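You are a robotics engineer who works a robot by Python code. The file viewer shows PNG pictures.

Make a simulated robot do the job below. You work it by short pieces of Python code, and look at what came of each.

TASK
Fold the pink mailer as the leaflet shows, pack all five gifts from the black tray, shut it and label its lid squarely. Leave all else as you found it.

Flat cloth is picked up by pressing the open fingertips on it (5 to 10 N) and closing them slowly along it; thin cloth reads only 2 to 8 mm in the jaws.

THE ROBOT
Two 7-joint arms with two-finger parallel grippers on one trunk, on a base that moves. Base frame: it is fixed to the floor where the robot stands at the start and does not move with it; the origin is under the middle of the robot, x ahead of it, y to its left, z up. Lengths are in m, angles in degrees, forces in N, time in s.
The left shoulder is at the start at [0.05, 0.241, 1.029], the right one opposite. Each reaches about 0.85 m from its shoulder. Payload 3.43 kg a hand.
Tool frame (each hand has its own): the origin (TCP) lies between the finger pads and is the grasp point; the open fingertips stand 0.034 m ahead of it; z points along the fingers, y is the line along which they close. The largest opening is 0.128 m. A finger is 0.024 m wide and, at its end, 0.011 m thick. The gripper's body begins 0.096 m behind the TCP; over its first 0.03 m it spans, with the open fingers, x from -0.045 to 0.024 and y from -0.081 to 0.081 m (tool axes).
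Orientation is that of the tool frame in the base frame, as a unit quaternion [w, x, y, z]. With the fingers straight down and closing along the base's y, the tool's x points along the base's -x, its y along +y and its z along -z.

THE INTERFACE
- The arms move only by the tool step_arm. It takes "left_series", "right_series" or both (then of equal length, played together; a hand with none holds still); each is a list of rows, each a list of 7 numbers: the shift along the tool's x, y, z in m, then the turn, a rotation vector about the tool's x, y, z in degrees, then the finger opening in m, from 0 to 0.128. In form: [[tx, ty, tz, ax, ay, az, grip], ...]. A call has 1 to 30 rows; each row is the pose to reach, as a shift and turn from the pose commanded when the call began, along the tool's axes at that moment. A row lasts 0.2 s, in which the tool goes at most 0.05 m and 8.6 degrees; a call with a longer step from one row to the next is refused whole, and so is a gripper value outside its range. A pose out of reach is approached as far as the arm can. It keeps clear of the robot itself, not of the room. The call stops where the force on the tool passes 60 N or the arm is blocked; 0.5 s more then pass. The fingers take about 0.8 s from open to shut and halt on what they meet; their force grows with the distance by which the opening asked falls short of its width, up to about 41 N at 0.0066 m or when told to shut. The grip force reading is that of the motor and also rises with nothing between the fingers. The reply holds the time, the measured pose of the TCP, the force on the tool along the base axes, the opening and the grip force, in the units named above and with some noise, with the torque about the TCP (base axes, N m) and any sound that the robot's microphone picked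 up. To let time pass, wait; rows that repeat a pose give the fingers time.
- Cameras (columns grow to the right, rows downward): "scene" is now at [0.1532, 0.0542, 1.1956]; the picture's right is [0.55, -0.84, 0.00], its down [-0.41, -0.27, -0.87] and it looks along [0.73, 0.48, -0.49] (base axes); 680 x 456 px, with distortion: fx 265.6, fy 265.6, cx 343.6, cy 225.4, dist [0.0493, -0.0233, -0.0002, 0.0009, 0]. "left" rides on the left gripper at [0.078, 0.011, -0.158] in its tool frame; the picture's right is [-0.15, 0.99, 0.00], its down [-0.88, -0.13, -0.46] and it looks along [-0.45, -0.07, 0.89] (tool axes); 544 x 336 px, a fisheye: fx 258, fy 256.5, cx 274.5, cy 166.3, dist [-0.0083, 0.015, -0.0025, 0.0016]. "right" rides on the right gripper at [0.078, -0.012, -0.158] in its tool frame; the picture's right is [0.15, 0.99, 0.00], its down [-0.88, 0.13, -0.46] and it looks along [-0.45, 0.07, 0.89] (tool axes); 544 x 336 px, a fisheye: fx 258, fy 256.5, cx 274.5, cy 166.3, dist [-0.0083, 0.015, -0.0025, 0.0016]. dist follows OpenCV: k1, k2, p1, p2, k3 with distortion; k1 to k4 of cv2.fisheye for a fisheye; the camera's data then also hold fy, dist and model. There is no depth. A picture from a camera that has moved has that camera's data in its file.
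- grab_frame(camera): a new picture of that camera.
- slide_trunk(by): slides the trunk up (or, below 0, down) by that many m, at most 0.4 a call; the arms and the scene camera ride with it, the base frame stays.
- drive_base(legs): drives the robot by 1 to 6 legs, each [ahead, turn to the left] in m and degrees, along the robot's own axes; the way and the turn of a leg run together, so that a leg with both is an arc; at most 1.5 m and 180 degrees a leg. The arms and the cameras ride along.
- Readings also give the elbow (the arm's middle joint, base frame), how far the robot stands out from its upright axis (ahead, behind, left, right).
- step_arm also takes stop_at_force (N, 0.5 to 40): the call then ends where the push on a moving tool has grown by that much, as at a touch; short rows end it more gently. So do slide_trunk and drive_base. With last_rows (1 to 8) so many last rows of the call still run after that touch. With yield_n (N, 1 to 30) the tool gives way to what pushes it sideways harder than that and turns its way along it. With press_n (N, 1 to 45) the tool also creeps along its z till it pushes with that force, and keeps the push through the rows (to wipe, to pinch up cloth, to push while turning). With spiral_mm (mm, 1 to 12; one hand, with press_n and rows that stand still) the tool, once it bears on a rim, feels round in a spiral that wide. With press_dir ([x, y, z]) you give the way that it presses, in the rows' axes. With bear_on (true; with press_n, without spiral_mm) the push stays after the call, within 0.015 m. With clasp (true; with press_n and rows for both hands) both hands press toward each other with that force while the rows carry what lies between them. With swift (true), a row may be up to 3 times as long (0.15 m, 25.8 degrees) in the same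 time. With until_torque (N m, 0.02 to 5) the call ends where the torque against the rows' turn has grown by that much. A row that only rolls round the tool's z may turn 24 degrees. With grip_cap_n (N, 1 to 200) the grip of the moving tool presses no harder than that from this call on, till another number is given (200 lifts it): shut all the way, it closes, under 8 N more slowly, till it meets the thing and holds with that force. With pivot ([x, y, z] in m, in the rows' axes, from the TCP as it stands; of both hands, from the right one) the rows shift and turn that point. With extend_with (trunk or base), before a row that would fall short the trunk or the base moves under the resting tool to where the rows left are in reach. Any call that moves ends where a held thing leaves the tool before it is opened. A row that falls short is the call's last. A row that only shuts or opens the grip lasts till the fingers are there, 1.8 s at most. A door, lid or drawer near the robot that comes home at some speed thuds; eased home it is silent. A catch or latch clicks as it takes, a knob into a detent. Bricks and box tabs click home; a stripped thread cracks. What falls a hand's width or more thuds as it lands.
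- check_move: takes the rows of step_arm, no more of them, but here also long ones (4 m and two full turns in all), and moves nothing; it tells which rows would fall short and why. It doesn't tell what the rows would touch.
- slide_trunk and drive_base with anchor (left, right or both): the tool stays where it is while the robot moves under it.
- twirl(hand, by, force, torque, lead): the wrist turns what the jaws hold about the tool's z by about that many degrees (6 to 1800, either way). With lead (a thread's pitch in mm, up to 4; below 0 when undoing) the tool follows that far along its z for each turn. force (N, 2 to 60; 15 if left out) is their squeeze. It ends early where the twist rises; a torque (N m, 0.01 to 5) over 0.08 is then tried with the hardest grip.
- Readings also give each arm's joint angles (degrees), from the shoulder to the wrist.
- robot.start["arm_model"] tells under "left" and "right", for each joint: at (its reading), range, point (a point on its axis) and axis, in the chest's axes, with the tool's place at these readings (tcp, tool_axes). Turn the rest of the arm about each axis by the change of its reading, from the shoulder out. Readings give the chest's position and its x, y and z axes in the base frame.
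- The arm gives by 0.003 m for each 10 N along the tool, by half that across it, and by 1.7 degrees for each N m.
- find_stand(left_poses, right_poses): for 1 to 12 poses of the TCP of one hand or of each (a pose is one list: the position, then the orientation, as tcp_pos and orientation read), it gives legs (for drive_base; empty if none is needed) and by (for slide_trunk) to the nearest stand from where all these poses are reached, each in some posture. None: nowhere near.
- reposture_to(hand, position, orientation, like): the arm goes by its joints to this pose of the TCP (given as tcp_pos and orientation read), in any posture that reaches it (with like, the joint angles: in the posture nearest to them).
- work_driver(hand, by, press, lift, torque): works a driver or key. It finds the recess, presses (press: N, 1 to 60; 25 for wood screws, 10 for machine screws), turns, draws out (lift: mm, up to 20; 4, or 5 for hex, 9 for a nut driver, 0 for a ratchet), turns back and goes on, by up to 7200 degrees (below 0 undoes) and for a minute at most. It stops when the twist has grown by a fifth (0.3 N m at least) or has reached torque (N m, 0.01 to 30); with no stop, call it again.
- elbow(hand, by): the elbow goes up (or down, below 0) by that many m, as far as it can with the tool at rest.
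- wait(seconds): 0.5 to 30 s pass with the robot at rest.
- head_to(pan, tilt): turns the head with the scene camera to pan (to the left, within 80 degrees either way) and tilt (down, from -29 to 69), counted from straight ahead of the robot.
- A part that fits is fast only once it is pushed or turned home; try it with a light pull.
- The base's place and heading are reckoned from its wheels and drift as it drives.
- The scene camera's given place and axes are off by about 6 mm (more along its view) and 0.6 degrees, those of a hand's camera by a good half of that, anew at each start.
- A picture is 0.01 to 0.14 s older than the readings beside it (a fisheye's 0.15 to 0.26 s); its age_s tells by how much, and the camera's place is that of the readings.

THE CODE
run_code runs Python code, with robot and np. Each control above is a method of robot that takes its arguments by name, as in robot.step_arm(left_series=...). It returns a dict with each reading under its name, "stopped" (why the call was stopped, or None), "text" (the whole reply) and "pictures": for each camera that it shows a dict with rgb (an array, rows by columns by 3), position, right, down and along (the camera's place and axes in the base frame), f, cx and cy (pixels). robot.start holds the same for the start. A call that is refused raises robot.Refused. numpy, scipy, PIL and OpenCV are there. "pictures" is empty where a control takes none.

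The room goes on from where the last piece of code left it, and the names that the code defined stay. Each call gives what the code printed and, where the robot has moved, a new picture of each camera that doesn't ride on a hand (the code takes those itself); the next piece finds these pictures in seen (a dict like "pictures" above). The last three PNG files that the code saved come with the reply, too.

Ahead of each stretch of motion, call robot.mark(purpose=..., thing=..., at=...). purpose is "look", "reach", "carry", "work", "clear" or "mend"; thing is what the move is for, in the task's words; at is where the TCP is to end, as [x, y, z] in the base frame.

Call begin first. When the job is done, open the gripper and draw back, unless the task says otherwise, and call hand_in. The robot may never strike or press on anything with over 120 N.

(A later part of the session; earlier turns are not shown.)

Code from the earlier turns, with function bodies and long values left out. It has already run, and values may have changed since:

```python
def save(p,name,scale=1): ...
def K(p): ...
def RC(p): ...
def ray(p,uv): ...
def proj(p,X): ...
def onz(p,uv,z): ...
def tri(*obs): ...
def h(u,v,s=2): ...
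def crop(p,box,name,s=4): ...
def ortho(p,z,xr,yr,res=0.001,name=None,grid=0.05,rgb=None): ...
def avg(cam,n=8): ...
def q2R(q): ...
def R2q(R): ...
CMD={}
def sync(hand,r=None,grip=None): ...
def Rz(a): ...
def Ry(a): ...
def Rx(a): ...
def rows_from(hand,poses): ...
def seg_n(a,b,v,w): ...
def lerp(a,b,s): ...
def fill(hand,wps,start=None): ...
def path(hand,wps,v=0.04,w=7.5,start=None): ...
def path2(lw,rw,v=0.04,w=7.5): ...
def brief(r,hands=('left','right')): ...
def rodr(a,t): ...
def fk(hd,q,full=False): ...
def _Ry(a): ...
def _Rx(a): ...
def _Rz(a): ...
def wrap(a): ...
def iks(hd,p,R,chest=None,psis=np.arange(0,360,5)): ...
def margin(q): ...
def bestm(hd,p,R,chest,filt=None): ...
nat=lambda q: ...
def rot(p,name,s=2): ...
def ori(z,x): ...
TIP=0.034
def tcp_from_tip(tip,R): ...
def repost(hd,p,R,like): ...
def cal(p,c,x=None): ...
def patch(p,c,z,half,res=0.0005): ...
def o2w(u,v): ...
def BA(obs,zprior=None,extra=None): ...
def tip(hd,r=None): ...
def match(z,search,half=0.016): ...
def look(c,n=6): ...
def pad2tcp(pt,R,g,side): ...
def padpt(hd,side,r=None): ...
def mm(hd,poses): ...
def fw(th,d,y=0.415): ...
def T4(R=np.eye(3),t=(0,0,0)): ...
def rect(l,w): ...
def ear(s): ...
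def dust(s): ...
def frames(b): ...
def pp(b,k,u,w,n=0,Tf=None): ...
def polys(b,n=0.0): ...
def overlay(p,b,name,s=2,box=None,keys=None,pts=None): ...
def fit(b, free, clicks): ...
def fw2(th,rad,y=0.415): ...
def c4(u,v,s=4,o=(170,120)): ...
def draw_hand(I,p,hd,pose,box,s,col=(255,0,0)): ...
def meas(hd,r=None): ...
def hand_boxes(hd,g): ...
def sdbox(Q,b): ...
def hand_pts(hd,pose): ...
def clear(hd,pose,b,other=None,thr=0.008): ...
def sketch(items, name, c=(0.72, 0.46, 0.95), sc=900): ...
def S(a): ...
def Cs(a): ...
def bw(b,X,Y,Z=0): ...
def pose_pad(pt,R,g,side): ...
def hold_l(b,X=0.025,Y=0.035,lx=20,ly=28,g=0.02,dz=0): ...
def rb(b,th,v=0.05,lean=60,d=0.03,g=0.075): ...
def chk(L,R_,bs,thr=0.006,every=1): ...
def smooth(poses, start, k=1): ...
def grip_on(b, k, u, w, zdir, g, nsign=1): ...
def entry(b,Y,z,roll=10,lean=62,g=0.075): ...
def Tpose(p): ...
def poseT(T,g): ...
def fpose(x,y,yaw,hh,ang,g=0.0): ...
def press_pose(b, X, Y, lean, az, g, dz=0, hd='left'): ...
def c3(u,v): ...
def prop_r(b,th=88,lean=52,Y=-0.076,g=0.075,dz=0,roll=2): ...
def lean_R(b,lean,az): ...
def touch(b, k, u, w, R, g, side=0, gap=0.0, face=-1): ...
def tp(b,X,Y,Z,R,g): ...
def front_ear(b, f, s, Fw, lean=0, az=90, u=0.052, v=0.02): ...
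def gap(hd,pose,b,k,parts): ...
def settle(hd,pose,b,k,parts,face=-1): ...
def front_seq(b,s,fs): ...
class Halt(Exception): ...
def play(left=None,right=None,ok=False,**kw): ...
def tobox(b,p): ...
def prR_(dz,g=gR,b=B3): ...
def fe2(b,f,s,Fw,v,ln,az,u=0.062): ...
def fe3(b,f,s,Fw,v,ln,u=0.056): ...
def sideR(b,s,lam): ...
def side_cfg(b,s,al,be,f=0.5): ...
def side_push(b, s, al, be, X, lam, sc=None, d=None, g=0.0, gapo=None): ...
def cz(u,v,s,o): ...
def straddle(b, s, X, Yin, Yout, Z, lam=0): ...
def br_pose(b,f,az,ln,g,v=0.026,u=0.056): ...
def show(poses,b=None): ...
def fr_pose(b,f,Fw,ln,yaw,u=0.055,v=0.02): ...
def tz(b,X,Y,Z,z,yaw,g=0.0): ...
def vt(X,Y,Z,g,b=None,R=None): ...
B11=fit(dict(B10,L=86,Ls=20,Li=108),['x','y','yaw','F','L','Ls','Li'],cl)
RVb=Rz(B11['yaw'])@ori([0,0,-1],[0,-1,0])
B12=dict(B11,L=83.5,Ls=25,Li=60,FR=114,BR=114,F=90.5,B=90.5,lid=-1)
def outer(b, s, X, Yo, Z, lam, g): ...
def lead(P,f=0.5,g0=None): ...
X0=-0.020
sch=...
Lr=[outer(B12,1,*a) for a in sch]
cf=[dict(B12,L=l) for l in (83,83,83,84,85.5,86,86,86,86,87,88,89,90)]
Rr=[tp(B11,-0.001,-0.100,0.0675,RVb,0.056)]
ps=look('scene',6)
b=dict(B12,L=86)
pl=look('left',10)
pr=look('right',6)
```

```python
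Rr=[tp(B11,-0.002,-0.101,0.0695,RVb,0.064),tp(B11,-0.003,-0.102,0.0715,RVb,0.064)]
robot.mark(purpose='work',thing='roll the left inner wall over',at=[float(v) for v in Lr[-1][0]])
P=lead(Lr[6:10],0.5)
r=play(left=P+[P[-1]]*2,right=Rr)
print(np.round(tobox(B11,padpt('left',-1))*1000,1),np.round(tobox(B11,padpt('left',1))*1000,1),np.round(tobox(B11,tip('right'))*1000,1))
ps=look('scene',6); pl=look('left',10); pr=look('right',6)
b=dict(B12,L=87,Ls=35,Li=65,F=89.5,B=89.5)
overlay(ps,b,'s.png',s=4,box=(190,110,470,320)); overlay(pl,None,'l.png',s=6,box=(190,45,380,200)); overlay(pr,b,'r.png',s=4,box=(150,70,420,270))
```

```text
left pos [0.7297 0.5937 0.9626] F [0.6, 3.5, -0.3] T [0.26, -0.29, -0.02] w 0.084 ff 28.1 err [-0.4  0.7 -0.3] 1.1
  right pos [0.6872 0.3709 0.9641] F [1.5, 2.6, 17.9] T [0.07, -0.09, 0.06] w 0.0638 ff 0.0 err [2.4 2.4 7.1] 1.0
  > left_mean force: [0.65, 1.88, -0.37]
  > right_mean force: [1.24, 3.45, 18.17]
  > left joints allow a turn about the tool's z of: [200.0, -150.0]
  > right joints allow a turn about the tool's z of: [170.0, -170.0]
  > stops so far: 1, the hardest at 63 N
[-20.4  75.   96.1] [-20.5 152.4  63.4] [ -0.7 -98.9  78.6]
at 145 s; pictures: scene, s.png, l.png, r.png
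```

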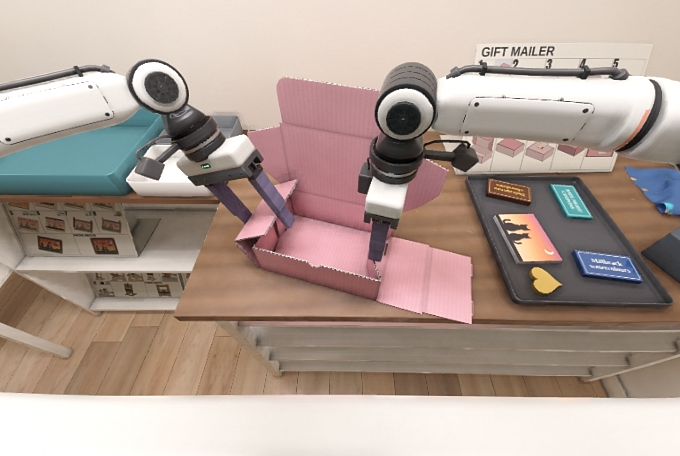

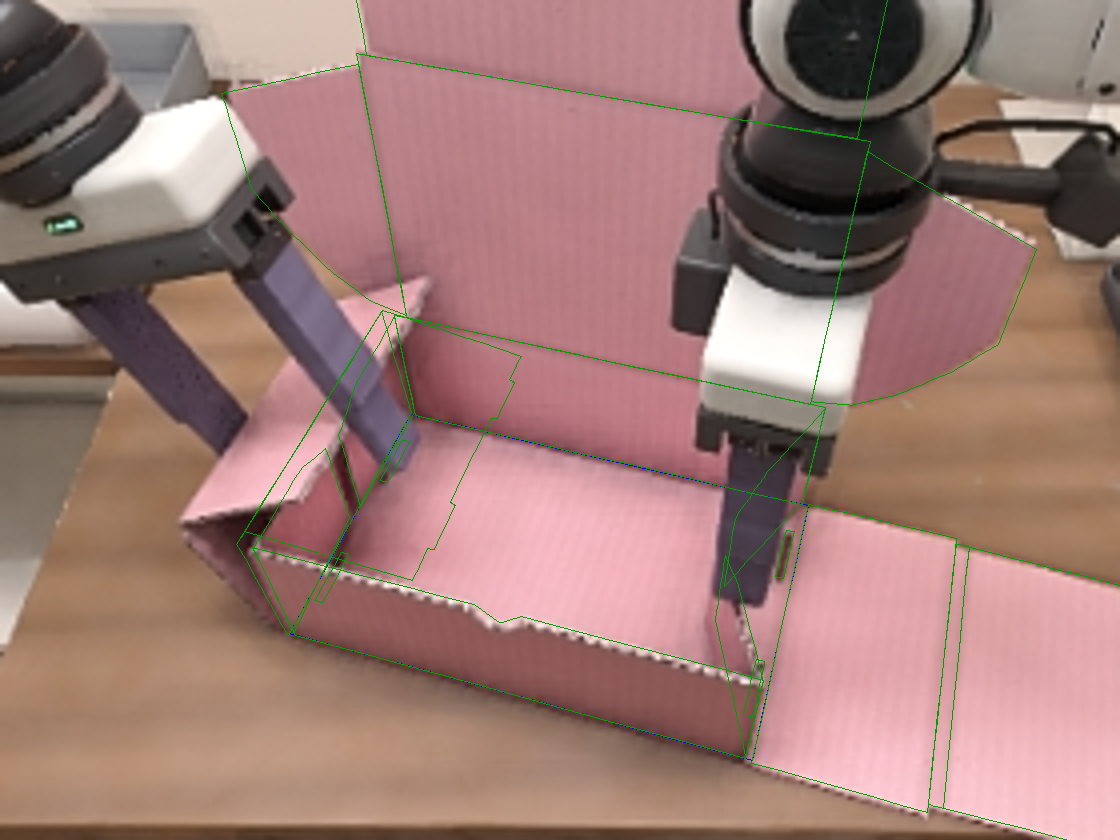

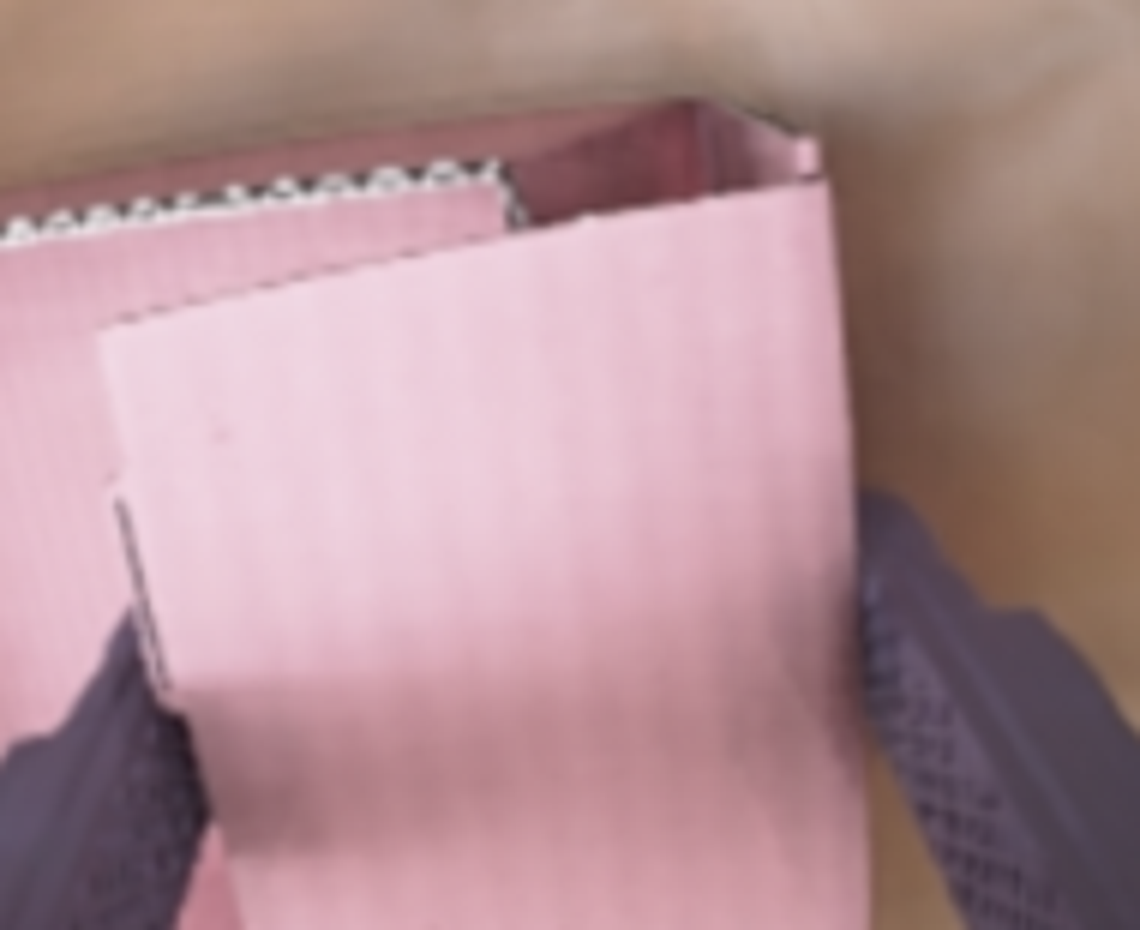

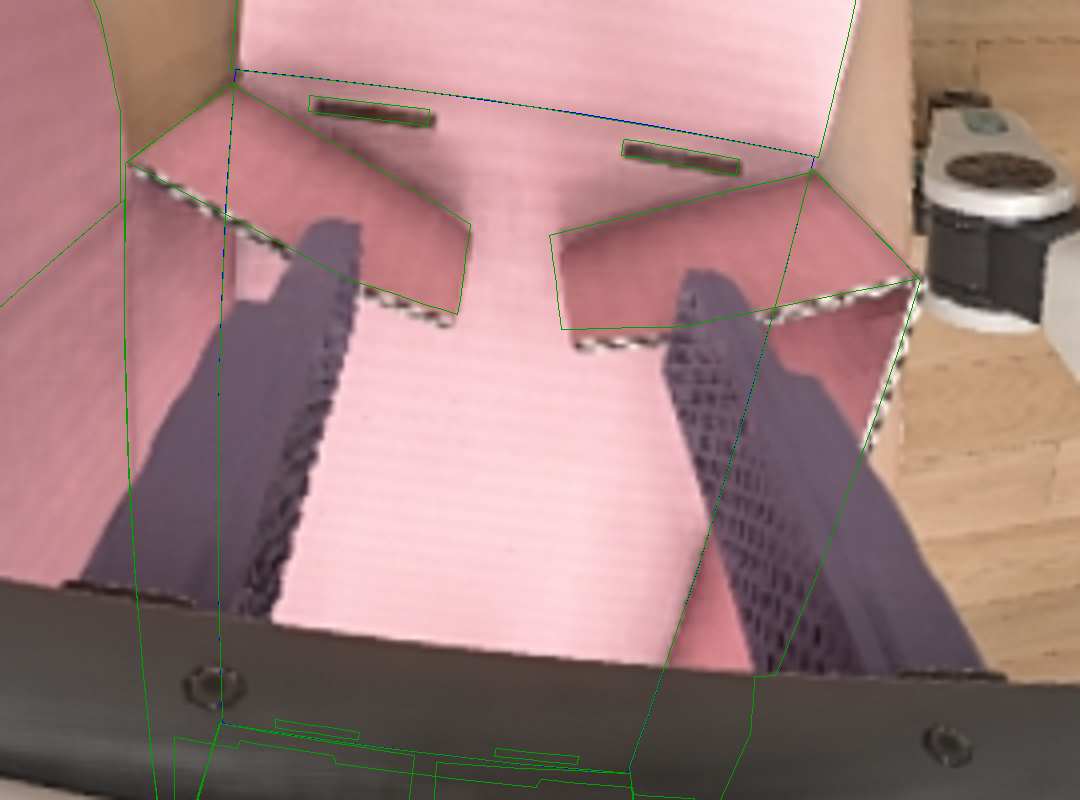

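```python
c=CMD['left']
P=[(c[0],c[1],0.098)]+[outer(B12,1,X0,yo,z,lam,0.098) for yo,z,lam in [(.150,.065,28),(.141,.068,32),(.1325,.069,35)]]
print(mm('left',P)); chk(P,None,[dict(B12,L=l,F=89,B=89) for l in (66,69,76,83.5)],thr=0.004)
robot.mark(purpose='mend',thing='left inner wall: get the fingertip onto its face',at=[float(v) for v in P[-1][0]])
r=play(left=P+[P[-1]]*2)
print(np.round(tobox(B11,padpt('left',-1))*1000,1),np.round(tobox(B11,padpt('left',1))*1000,1))
ps=look('scene',6); pl=look('left',10)
b=dict(B12,L=83.5,Ls=25,Li=60,F=89,B=89.5)
overlay(ps,b,'s.png',s=4,box=(170,90,450,300)); overlay(pl,b,'l.png',s=5,box=(180,30,400,220))
```

```text
[42, 41, 41, 43]
0 L {'f-1/Li': 3.6} R {}
1 L {'f+1/L': 0.6, 'f+1/Ls': 1.9} R {}
2 L {'f+1/L': -0.0, 'f+1/Ls': 3.4} R {}
3 L {'f+1/L': 0.8} R {}
4 rows; every row is in reach
  left pos [0.7255 0.5771 0.9783] F [0.4, 1.0, -0.3] T [0.04, -0.03, -0.02] w 0.0982 ff 0.7 err [-0.7 -1.9  1.8] 0.4
  > left_mean force: [0.41, 0.97, -0.21]
  > right_mean force: [1.37, 3.26, 18.0]
  > left joints allow a turn about the tool's z of: [200.0, -170.0]
  > stops so far: 1, the hardest at 63 N
[-19.9  50.1 126.8] [-19.9 130.8  70.9]
at 147 s; pictures: scene, s.png, l.png
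```

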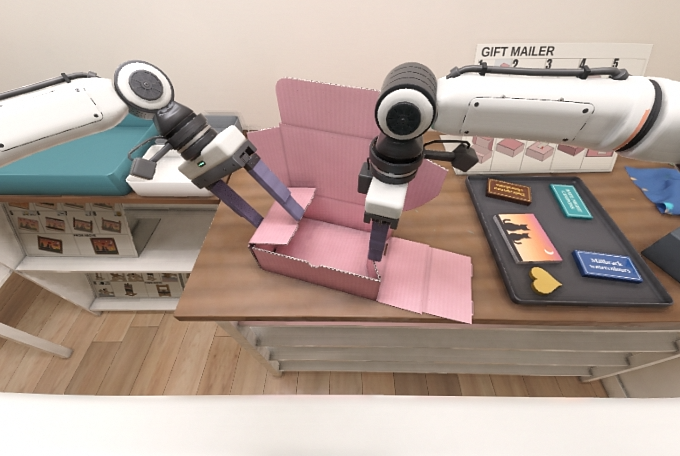

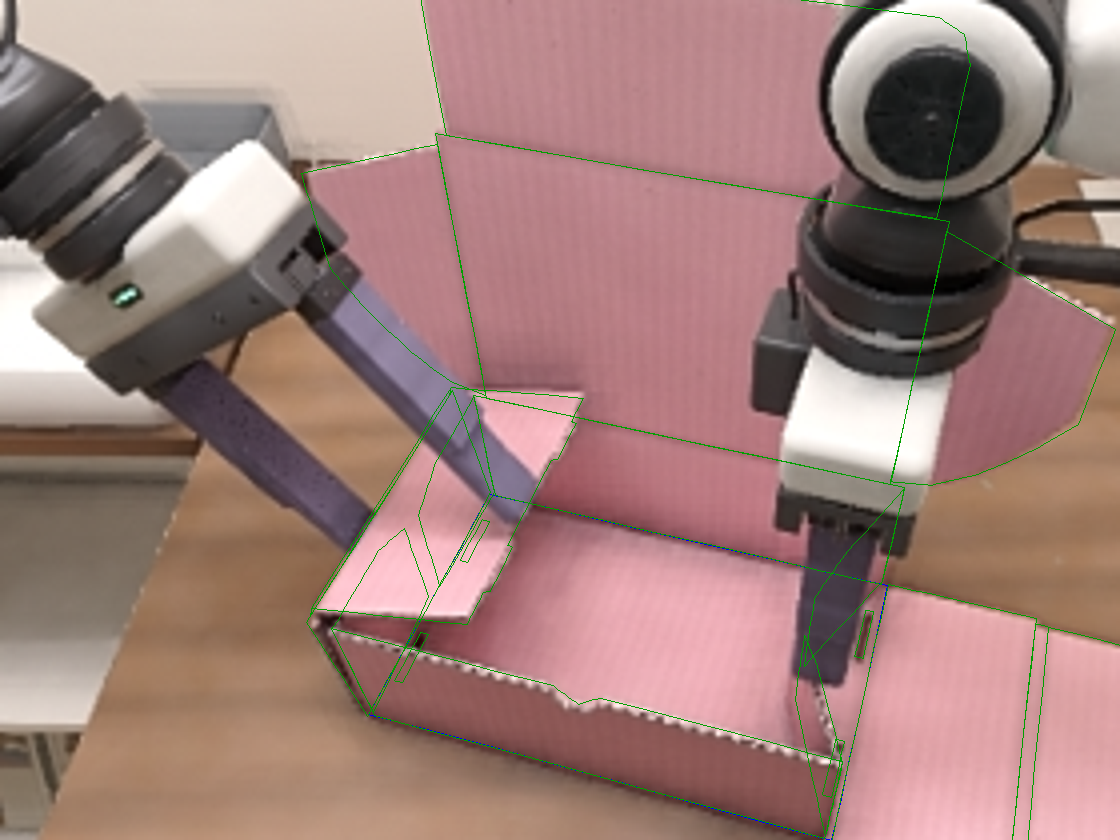

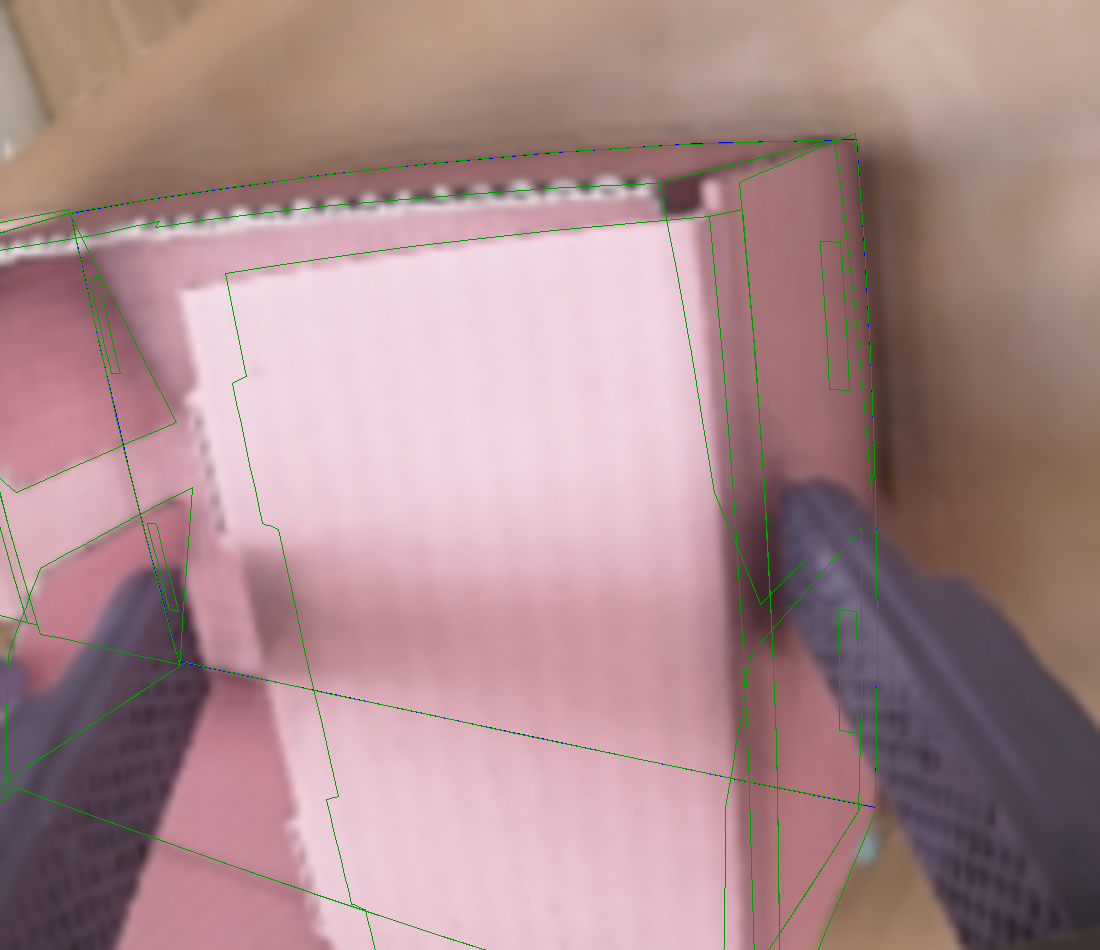

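```python
nom=[(.1325,.069,35,.098),(.1325,.069,35,.092),(.132,.070,35,.080),(.132,.070,35,.068),(.1315,.070,34,.056),(.131,.070,32,.045),(.130,.070,27,.036),(.129,.070,20,.030),(.1275,.070,12,.028),(.126,.069,5,.028),(.1255,.067,0,.028)]
P=[outer(B12,1,X0,*a) for a in nom]
gs=[.086,.074,.062,.050,.040,.032,.028,.028,.028,.028,.028]
P=[(p[0],p[1],g) for p,g in zip(P,gs)]
P[0]=(P[0][0]+np.array([0,0,0.0005]),P[0][1],P[0][2])
robot.mark(purpose='work',thing='roll the left inner wall over',at=[float(v) for v in P[-1][0]])
r=play(left=P+[P[-1]]*2)
print(np.round(tobox(B11,padpt('left',-1))*1000,1),np.round(tobox(B11,padpt('left',1))*1000,1))
ps=look('scene',6); pl=look('left',10)
b=dict(B12,L=90,Ls=55,Li=77,F=89,B=89.5)
overlay(ps,b,'s.png',s=4,box=(190,110,470,320)); overlay(pl,None,'l.png',s=6,box=(200,45,380,200))
```

```text
left pos [0.7281 0.5776 0.955 ] F [0.4, 2.6, 2.6] T [0.1, -0.04, 0.01] w 0.0279 ff 2.3 err [ 2.  -1.1  2.5] 0.7
  > left_mean force: [0.82, 2.95, 3.39]
  > right_mean force: [0.75, 1.7, 17.31]
  > left joints allow a turn about the tool's z of: [220.0, -120.0]
  > stops so far: 1, the hardest at 63 N
[-17.5  97.4  69.4] [-17.7 125.3  69.7]
at 151 s; pictures: scene, s.png, l.png
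```

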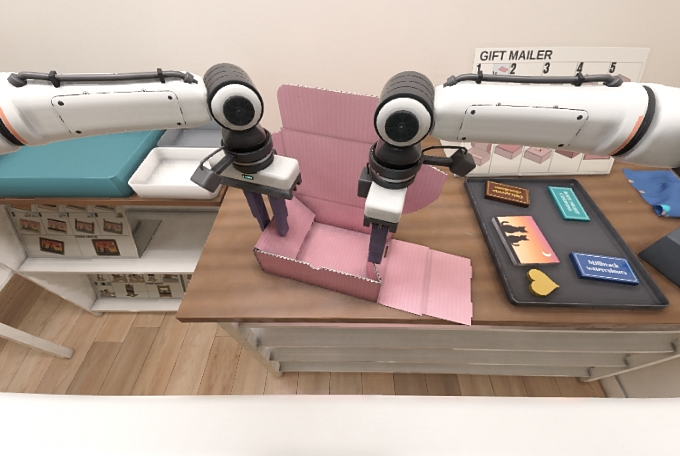

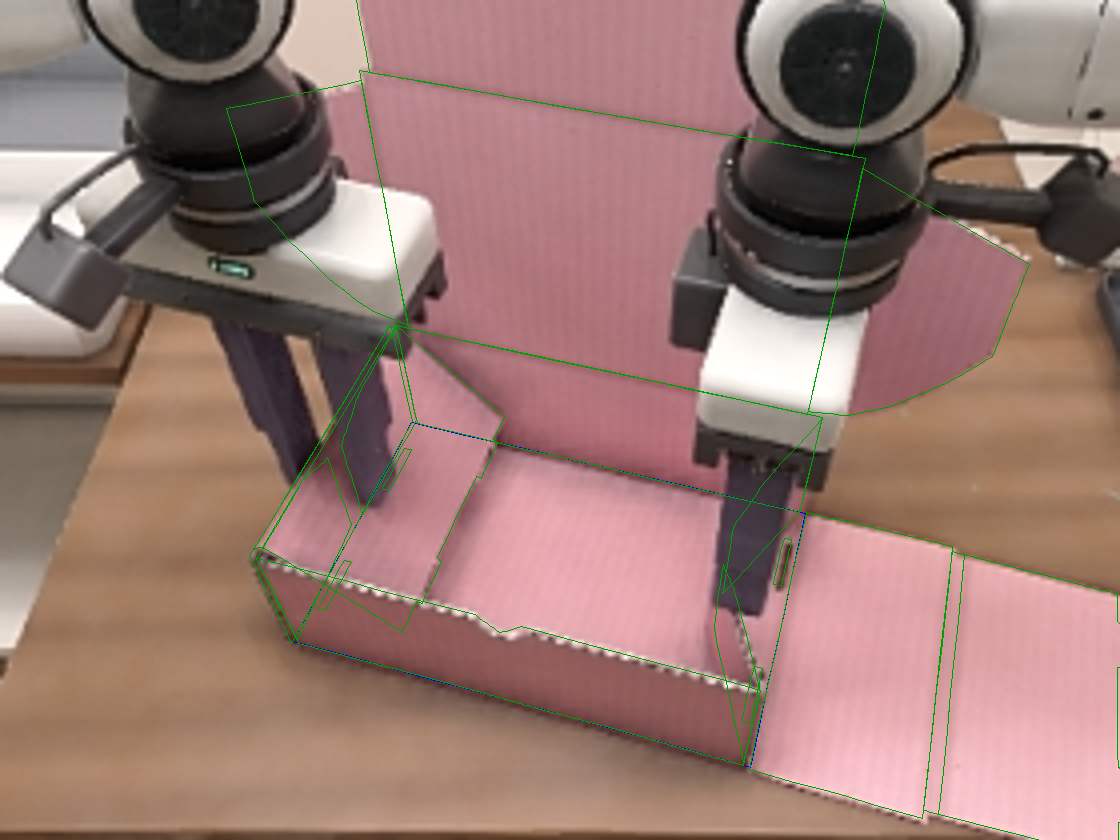

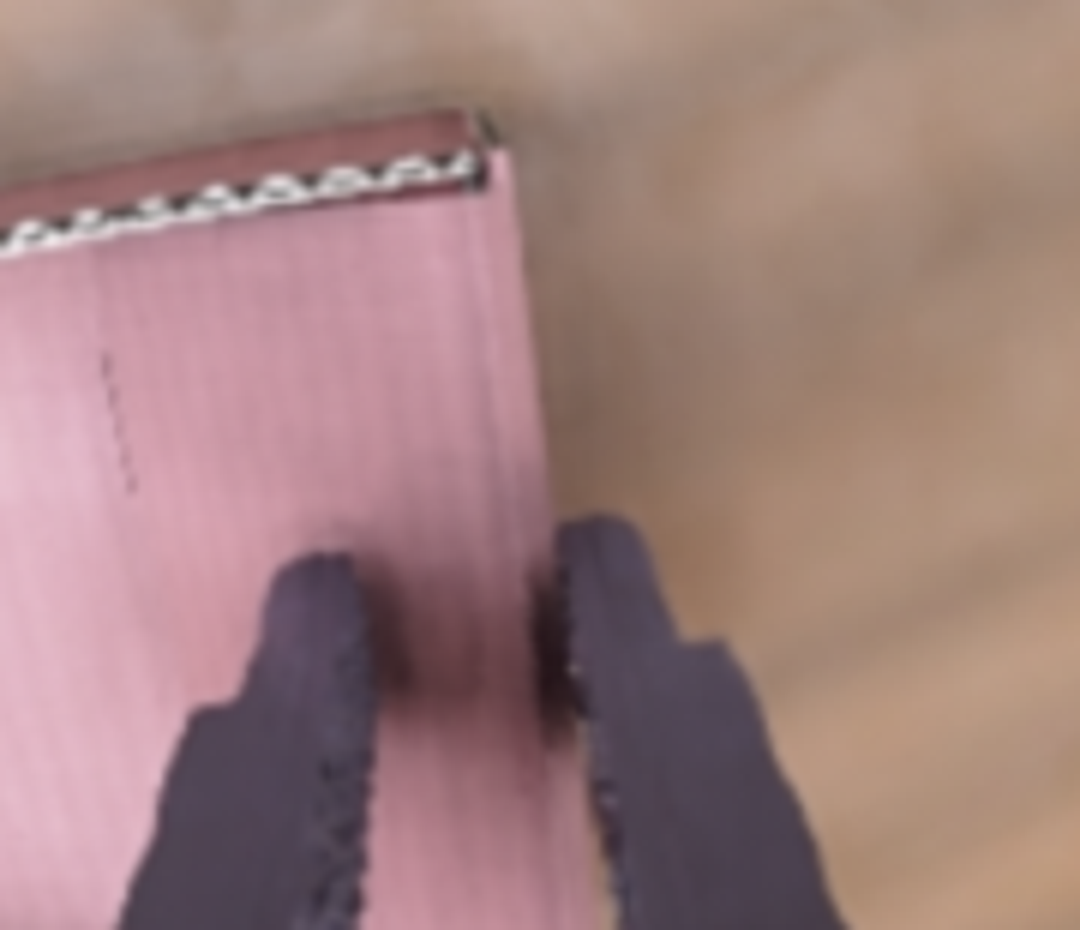

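```python
P=[outer(B12,1,X0,.1258,z,0,.028) for z in (.061,.054,.046)]
r=play(left=P)
print(np.round(tobox(B11,padpt('left',-1))*1000,1),np.round(tobox(B11,padpt('left',1))*1000,1),r['right_force'])
if abs(r['left_force'][2])<15:
    P=[outer(B12,1,X0,.1258,z,0,.028) for z in (.036,.026,.017,.012)]
    r=play(left=P+[P[-1]]*2)
    print(np.round(tobox(B11,padpt('left',-1))*1000,1),np.round(tobox(B11,padpt('left',1))*1000,1))
ps=look('scene',6); pl=look('left',10)
b=dict(B12,L=90,Ls=75,Li=91,F=89,B=89.5)
overlay(ps,b,'s.png',s=4,box=(190,110,470,320)); overlay(pl,None,'l.png',s=6,box=(200,45,380,200))
```

```text
left pos [0.7268 0.5776 0.9328] F [0.4, 2.0, 3.5] T [0.02, 0.0, -0.07] w 0.0287 ff 2.3 err [ 0.7 -1.4  1.3] 0.6
  > left joints allow a turn about the tool's z of: [220.0, -120.0]
  > stops so far: 1, the hardest at 63 N
[-18.8  96.5  47.2] [-19.  125.2  47.4] [0.2, 1.5, 17.1]
  left pos [0.7272 0.5775 0.8986] F [1.9, 3.5, 2.3] T [0.0, 0.01, 0.01] w 0.0286 ff 2.0 err [ 1.1 -1.5  1.1] 0.3
  > left_mean force: [1.13, 2.6, 3.17]
  > right_mean force: [0.37, 2.16, 17.43]
  > left joints allow a turn about the tool's z of: [220.0, -120.0]
  > stops so far: 1, the hardest at 63 N
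[-18.5  96.5  13. ] [-18.6 125.1  13.2]
at 153 s; pictures: scene, s.png, l.png
```

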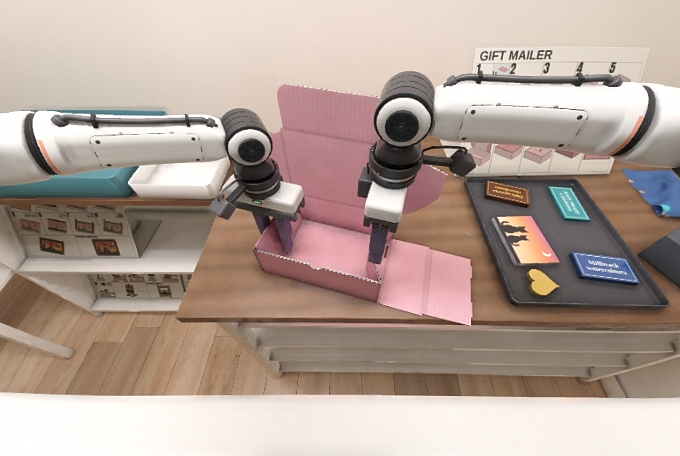

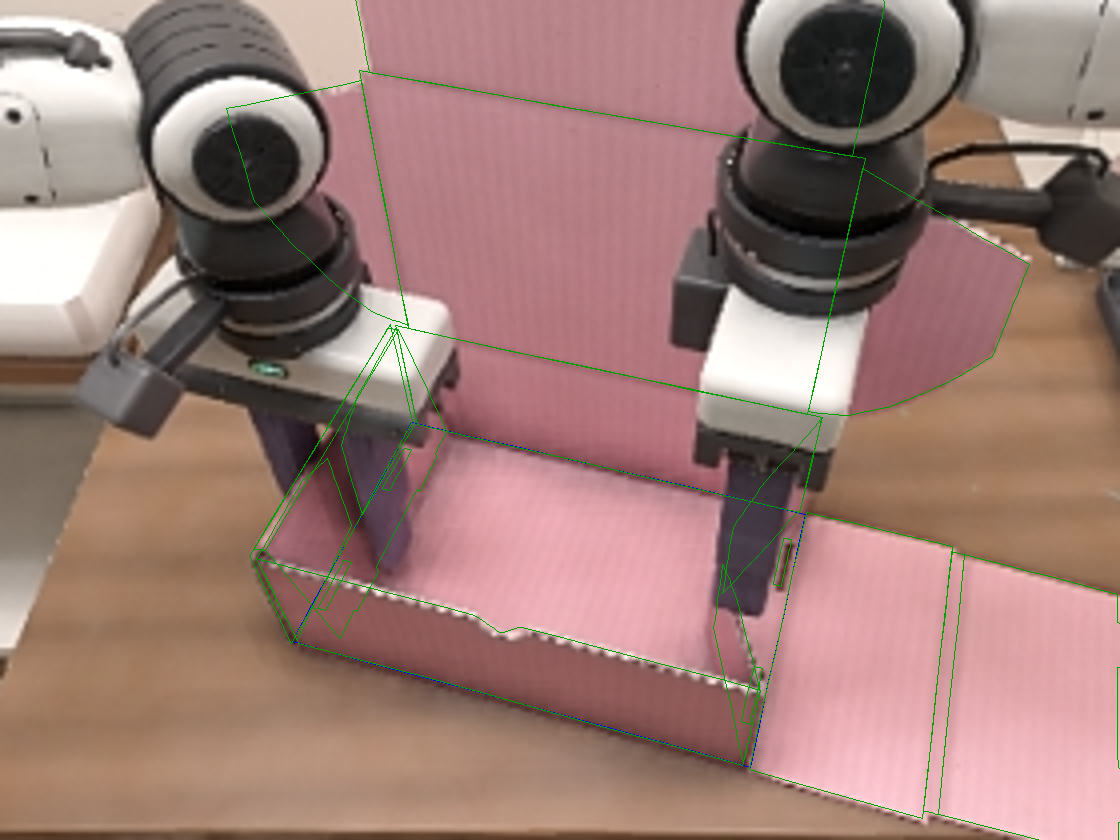

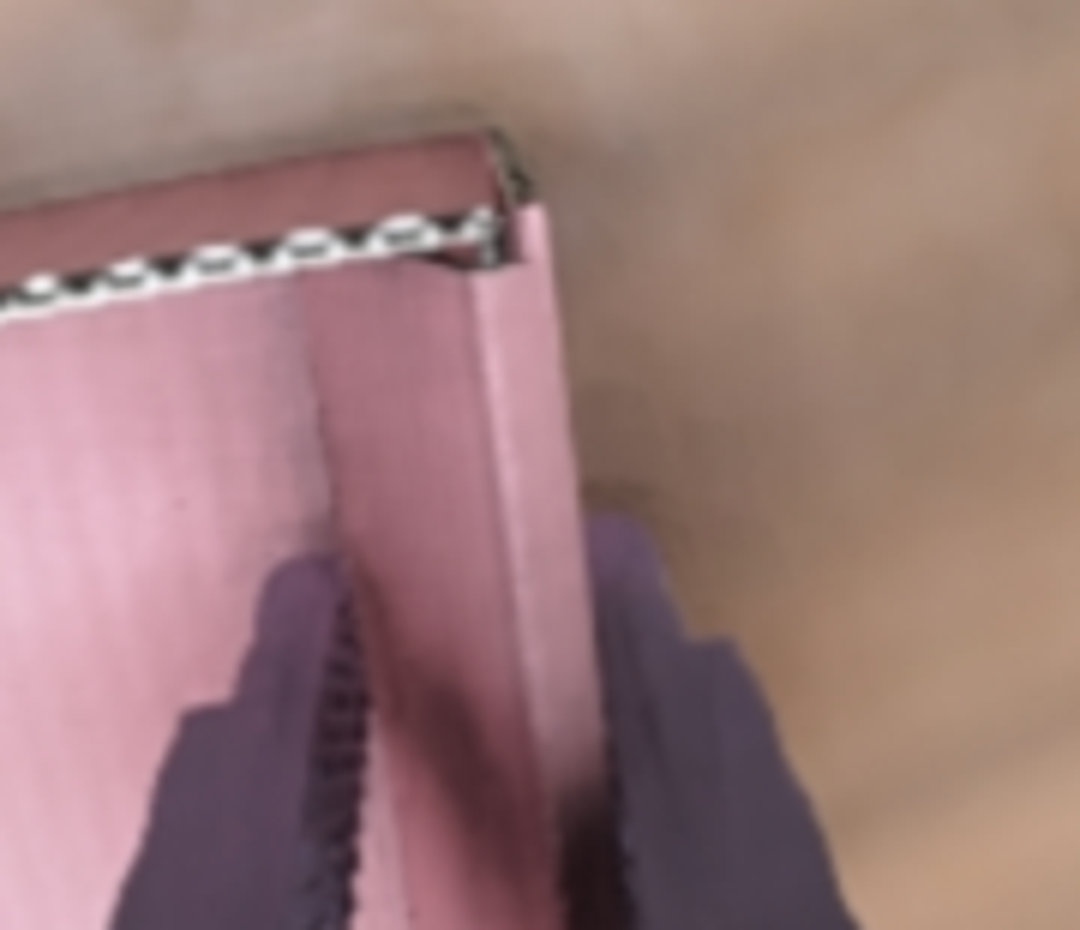

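```python
P=[outer(B12,1,X0,.126,.012,0,g) for g in (.025,.020,.015,.0105,.0105)]
P=[(p[0],p[1],g) for p,g in zip(P,(.021,.016,.011,.006,.006))]
robot.mark(purpose='work',thing='pinch the left double wall so its tabs click',at=[float(v) for v in P[-1][0]])
r=play(left=P+[P[-1]]*3)
print(r['text'][-400:])
print(np.round(tobox(B11,padpt('left',-1))*1000,1),np.round(tobox(B11,padpt('left',1))*1000,1))
ps=look('scene',6); pl=look('left',10); pr=look('right',6)
b=dict(B12,L=90,Ls=90,Li=90,F=89,B=89.5)
overlay(ps,b,'s.png',s=4,box=(190,110,470,320)); overlay(pl,None,'l.png',s=6,box=(200,45,380,200)); overlay(pr,None,'r.png',s=6,box=(180,130,370,260))
```

```text
left pos [0.7288 0.5841 0.8967] F [-0.3, -3.1, -1.6] T [0.24, -0.12, 0.04] w 0.0084 ff 19.8 err [ 0.2 -3.5 -0.8] 0.3
  > left_mean force: [0.61, -1.02, -0.27]
  > right_mean force: [-0.52, 0.37, 17.72]
  > left joints allow a turn about the tool's z of: [210.0, -120.0]
  > stops so far: 1, the hardest at 63 N
818, 1.2168]
left joints allow a turn about the tool's z of: [210.0, -120.0]
trunk travel left (down, up): [-0.381, 0.02]
robot x, y, heading: [0.2562, 0.4379, 0.5]
stands out: [0.52, 0.28, 0.457, 0.417]
chest position: [0.2588, 0.4393, 1.2094]
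chest axes: [[0.9999, 0.0115, 0.0011], [-0.0115, 0.9999, -0.0001], [-0.0011, 0.0001, 1.0]]
head pan, tilt: [0.0, 51.9]
stops so far: 1, the hardest at 63 N
[-18.8 113.3  11.2] [-18.8 121.7  11.2]
at 155 s; pictures: scene, s.png, l.png, r.png
```

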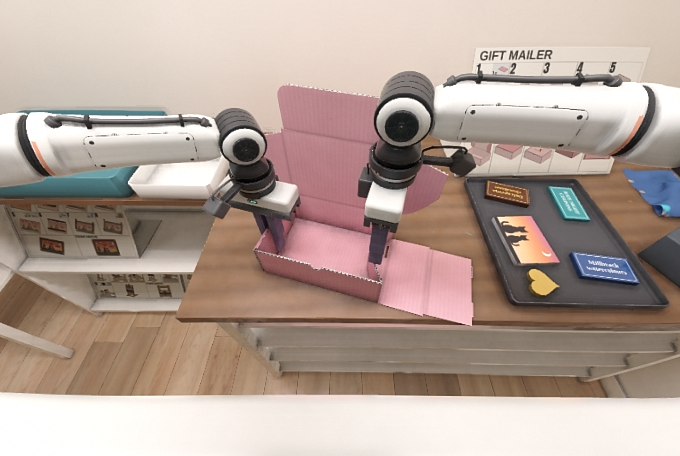

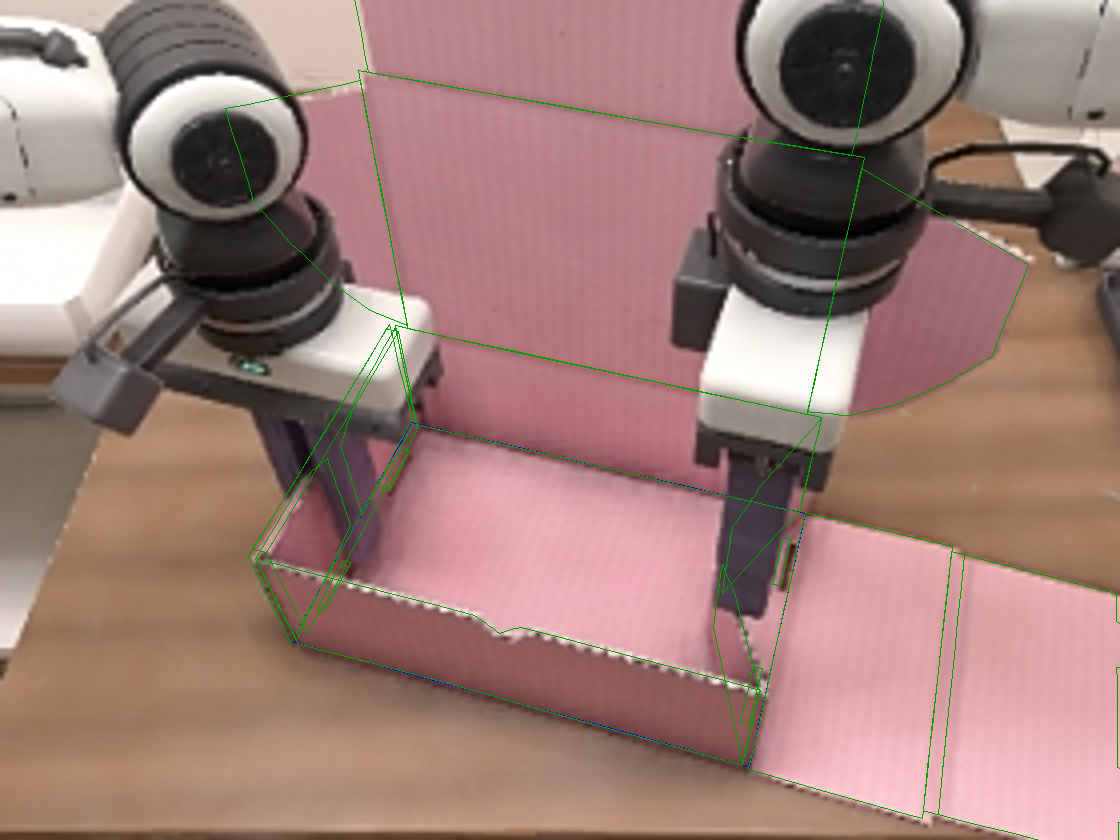

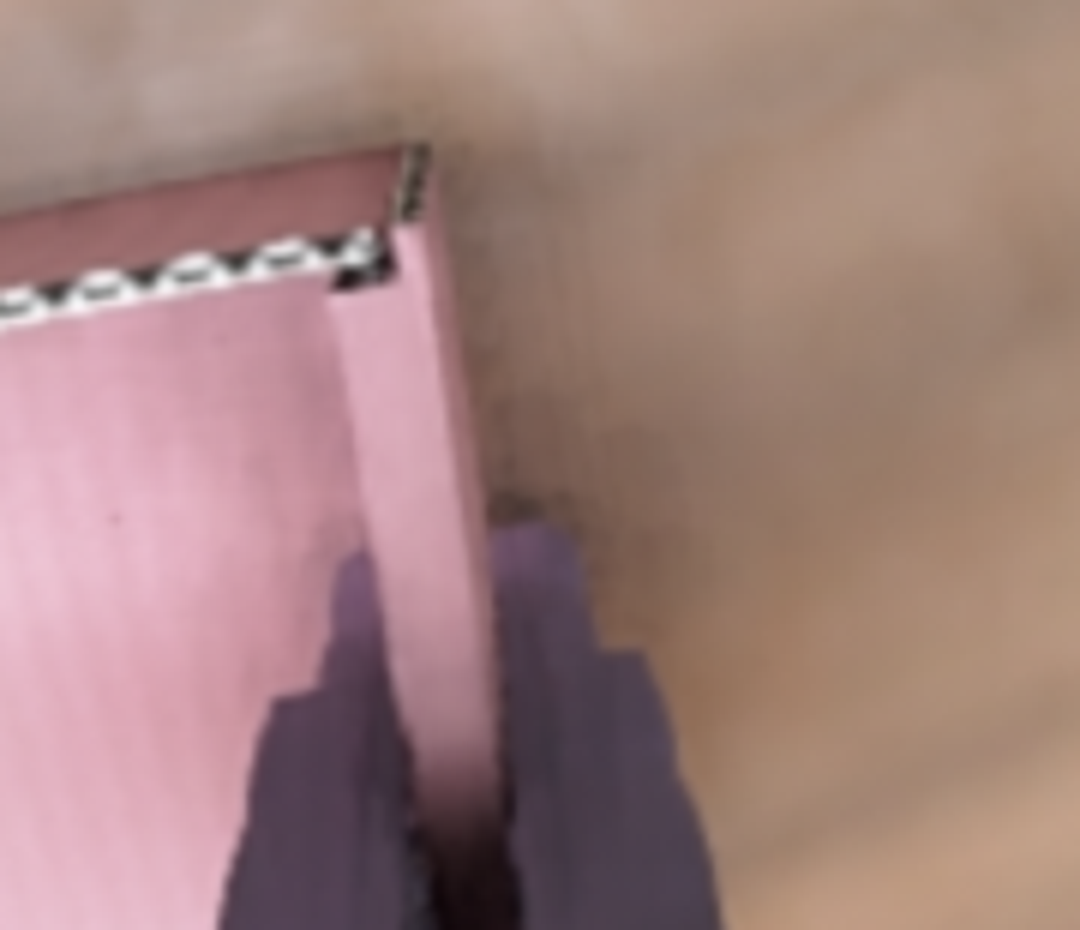

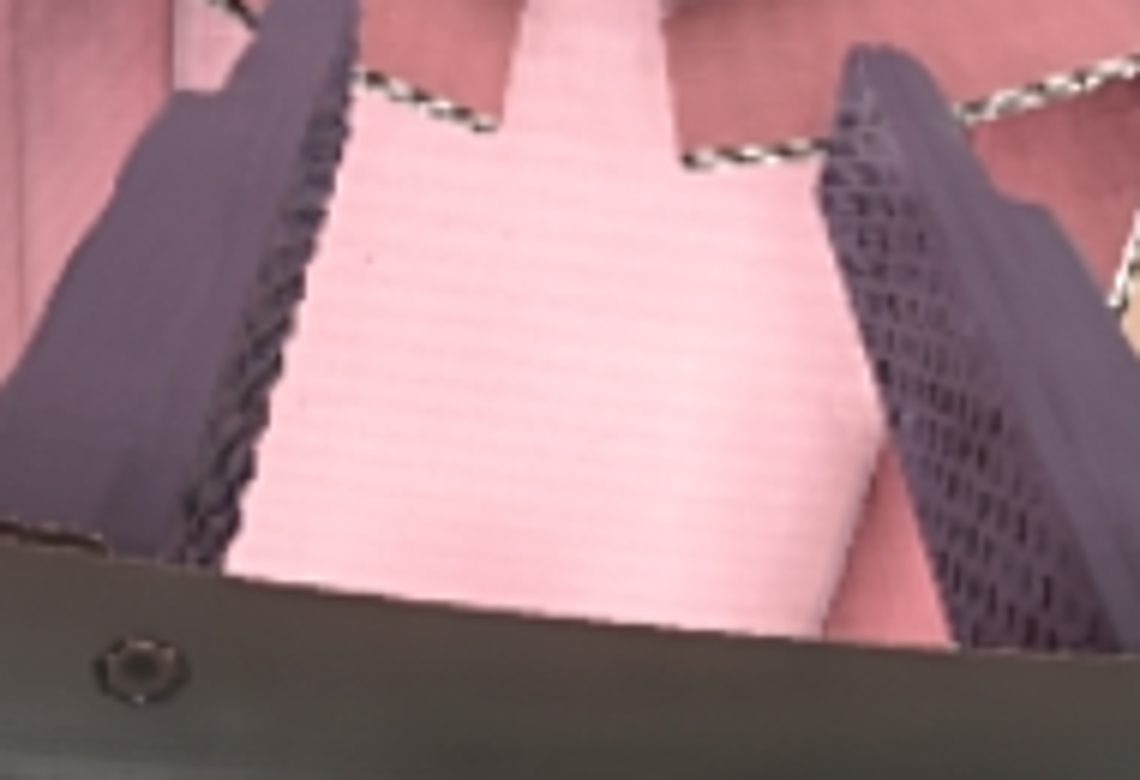

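```python
P=[outer(B12,1,X0,.1245,z,0,.0105) for z in (.008,.004,.000,-.003)]
P=[(p[0],p[1],0.006) for p in P]
r=play(left=P+[P[-1]]*2)
print(np.round(tobox(B11,padpt('left',-1))*1000,1),np.round(tobox(B11,padpt('left',1))*1000,1))
print(r['text'])
pl=look('left',10); ps=look('scene',10)
overlay(pl,None,'l.png',s=6,box=(200,45,380,200)); overlay(ps,None,'s.png',s=10,box=(240,200,340,290))
```

```text
left pos [0.7293 0.5846 0.8969] F [-6.4, 4.4, 26.7] T [0.12, 0.11, 0.0] w 0.0087 ff 21.3 err [ 1.1 -1.6 14.4] 0.3
  > left_mean force: [-6.86, 4.46, 27.19]
  > right_mean force: [3.91, 0.67, 15.75]
  > left joints allow a turn about the tool's z of: [210.0, -120.0]
  > stops so far: 1, the hardest at 63 N
[-18.3 113.7  11.4] [-18.4 122.4  11.4]
clock: 156.7
left_tcp_pos: [0.7293, 0.5846, 0.8969]
left_orientation: [0.002, 0.135, 0.991, 0.0]
left_force: [-6.4, 4.4, 26.7]
left_mean force: [-6.86, 4.46, 27.19]
left_torque: [0.12, 0.11, 0.0]
left_width: 0.0087
left_finger_force: 21.3
left_joint angles: [88.9, 32.3, -102.8, 94.7, 87.8, -76.7, 46.6]
left_elbow: [0.5731, 0.8338, 1.2008]
right_tcp_pos: [0.6871, 0.3694, 0.9628]
right_orientation: [0.008, -0.604, 0.797, -0.006]
right_force: [2.8, 1.0, 15.0]
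right_mean force: [3.91, 0.67, 15.75]
right_torque: [0.04, -0.06, 0.0]
right_width: 0.0639
right_finger_force: 0.0
right_joint angles: [91.7, 26.4, -94.2, 102.8, 89.9, -86.2, 2.8]
right_elbow: [0.5973, 0.0818, 1.2168]
left joints allow a turn about the tool's z of: [210.0, -120.0]
trunk travel left (down, up): [-0.381, 0.02]
robot x, y, heading: [0.2562, 0.4379, 0.5]
stands out: [0.519, 0.28, 0.457, 0.417]
chest position: [0.2544, 0.4388, 1.2103]
chest axes: [[0.9999, 0.0117, 0.0035], [-0.0117, 0.9999, -0.0001], [-0.0035, 0.0, 1.0]]
head pan, tilt: [0.0, 51.9]
stops so far: 1, the hardest at 63 N
at 157 s; pictures: scene, l.png, s.png
```

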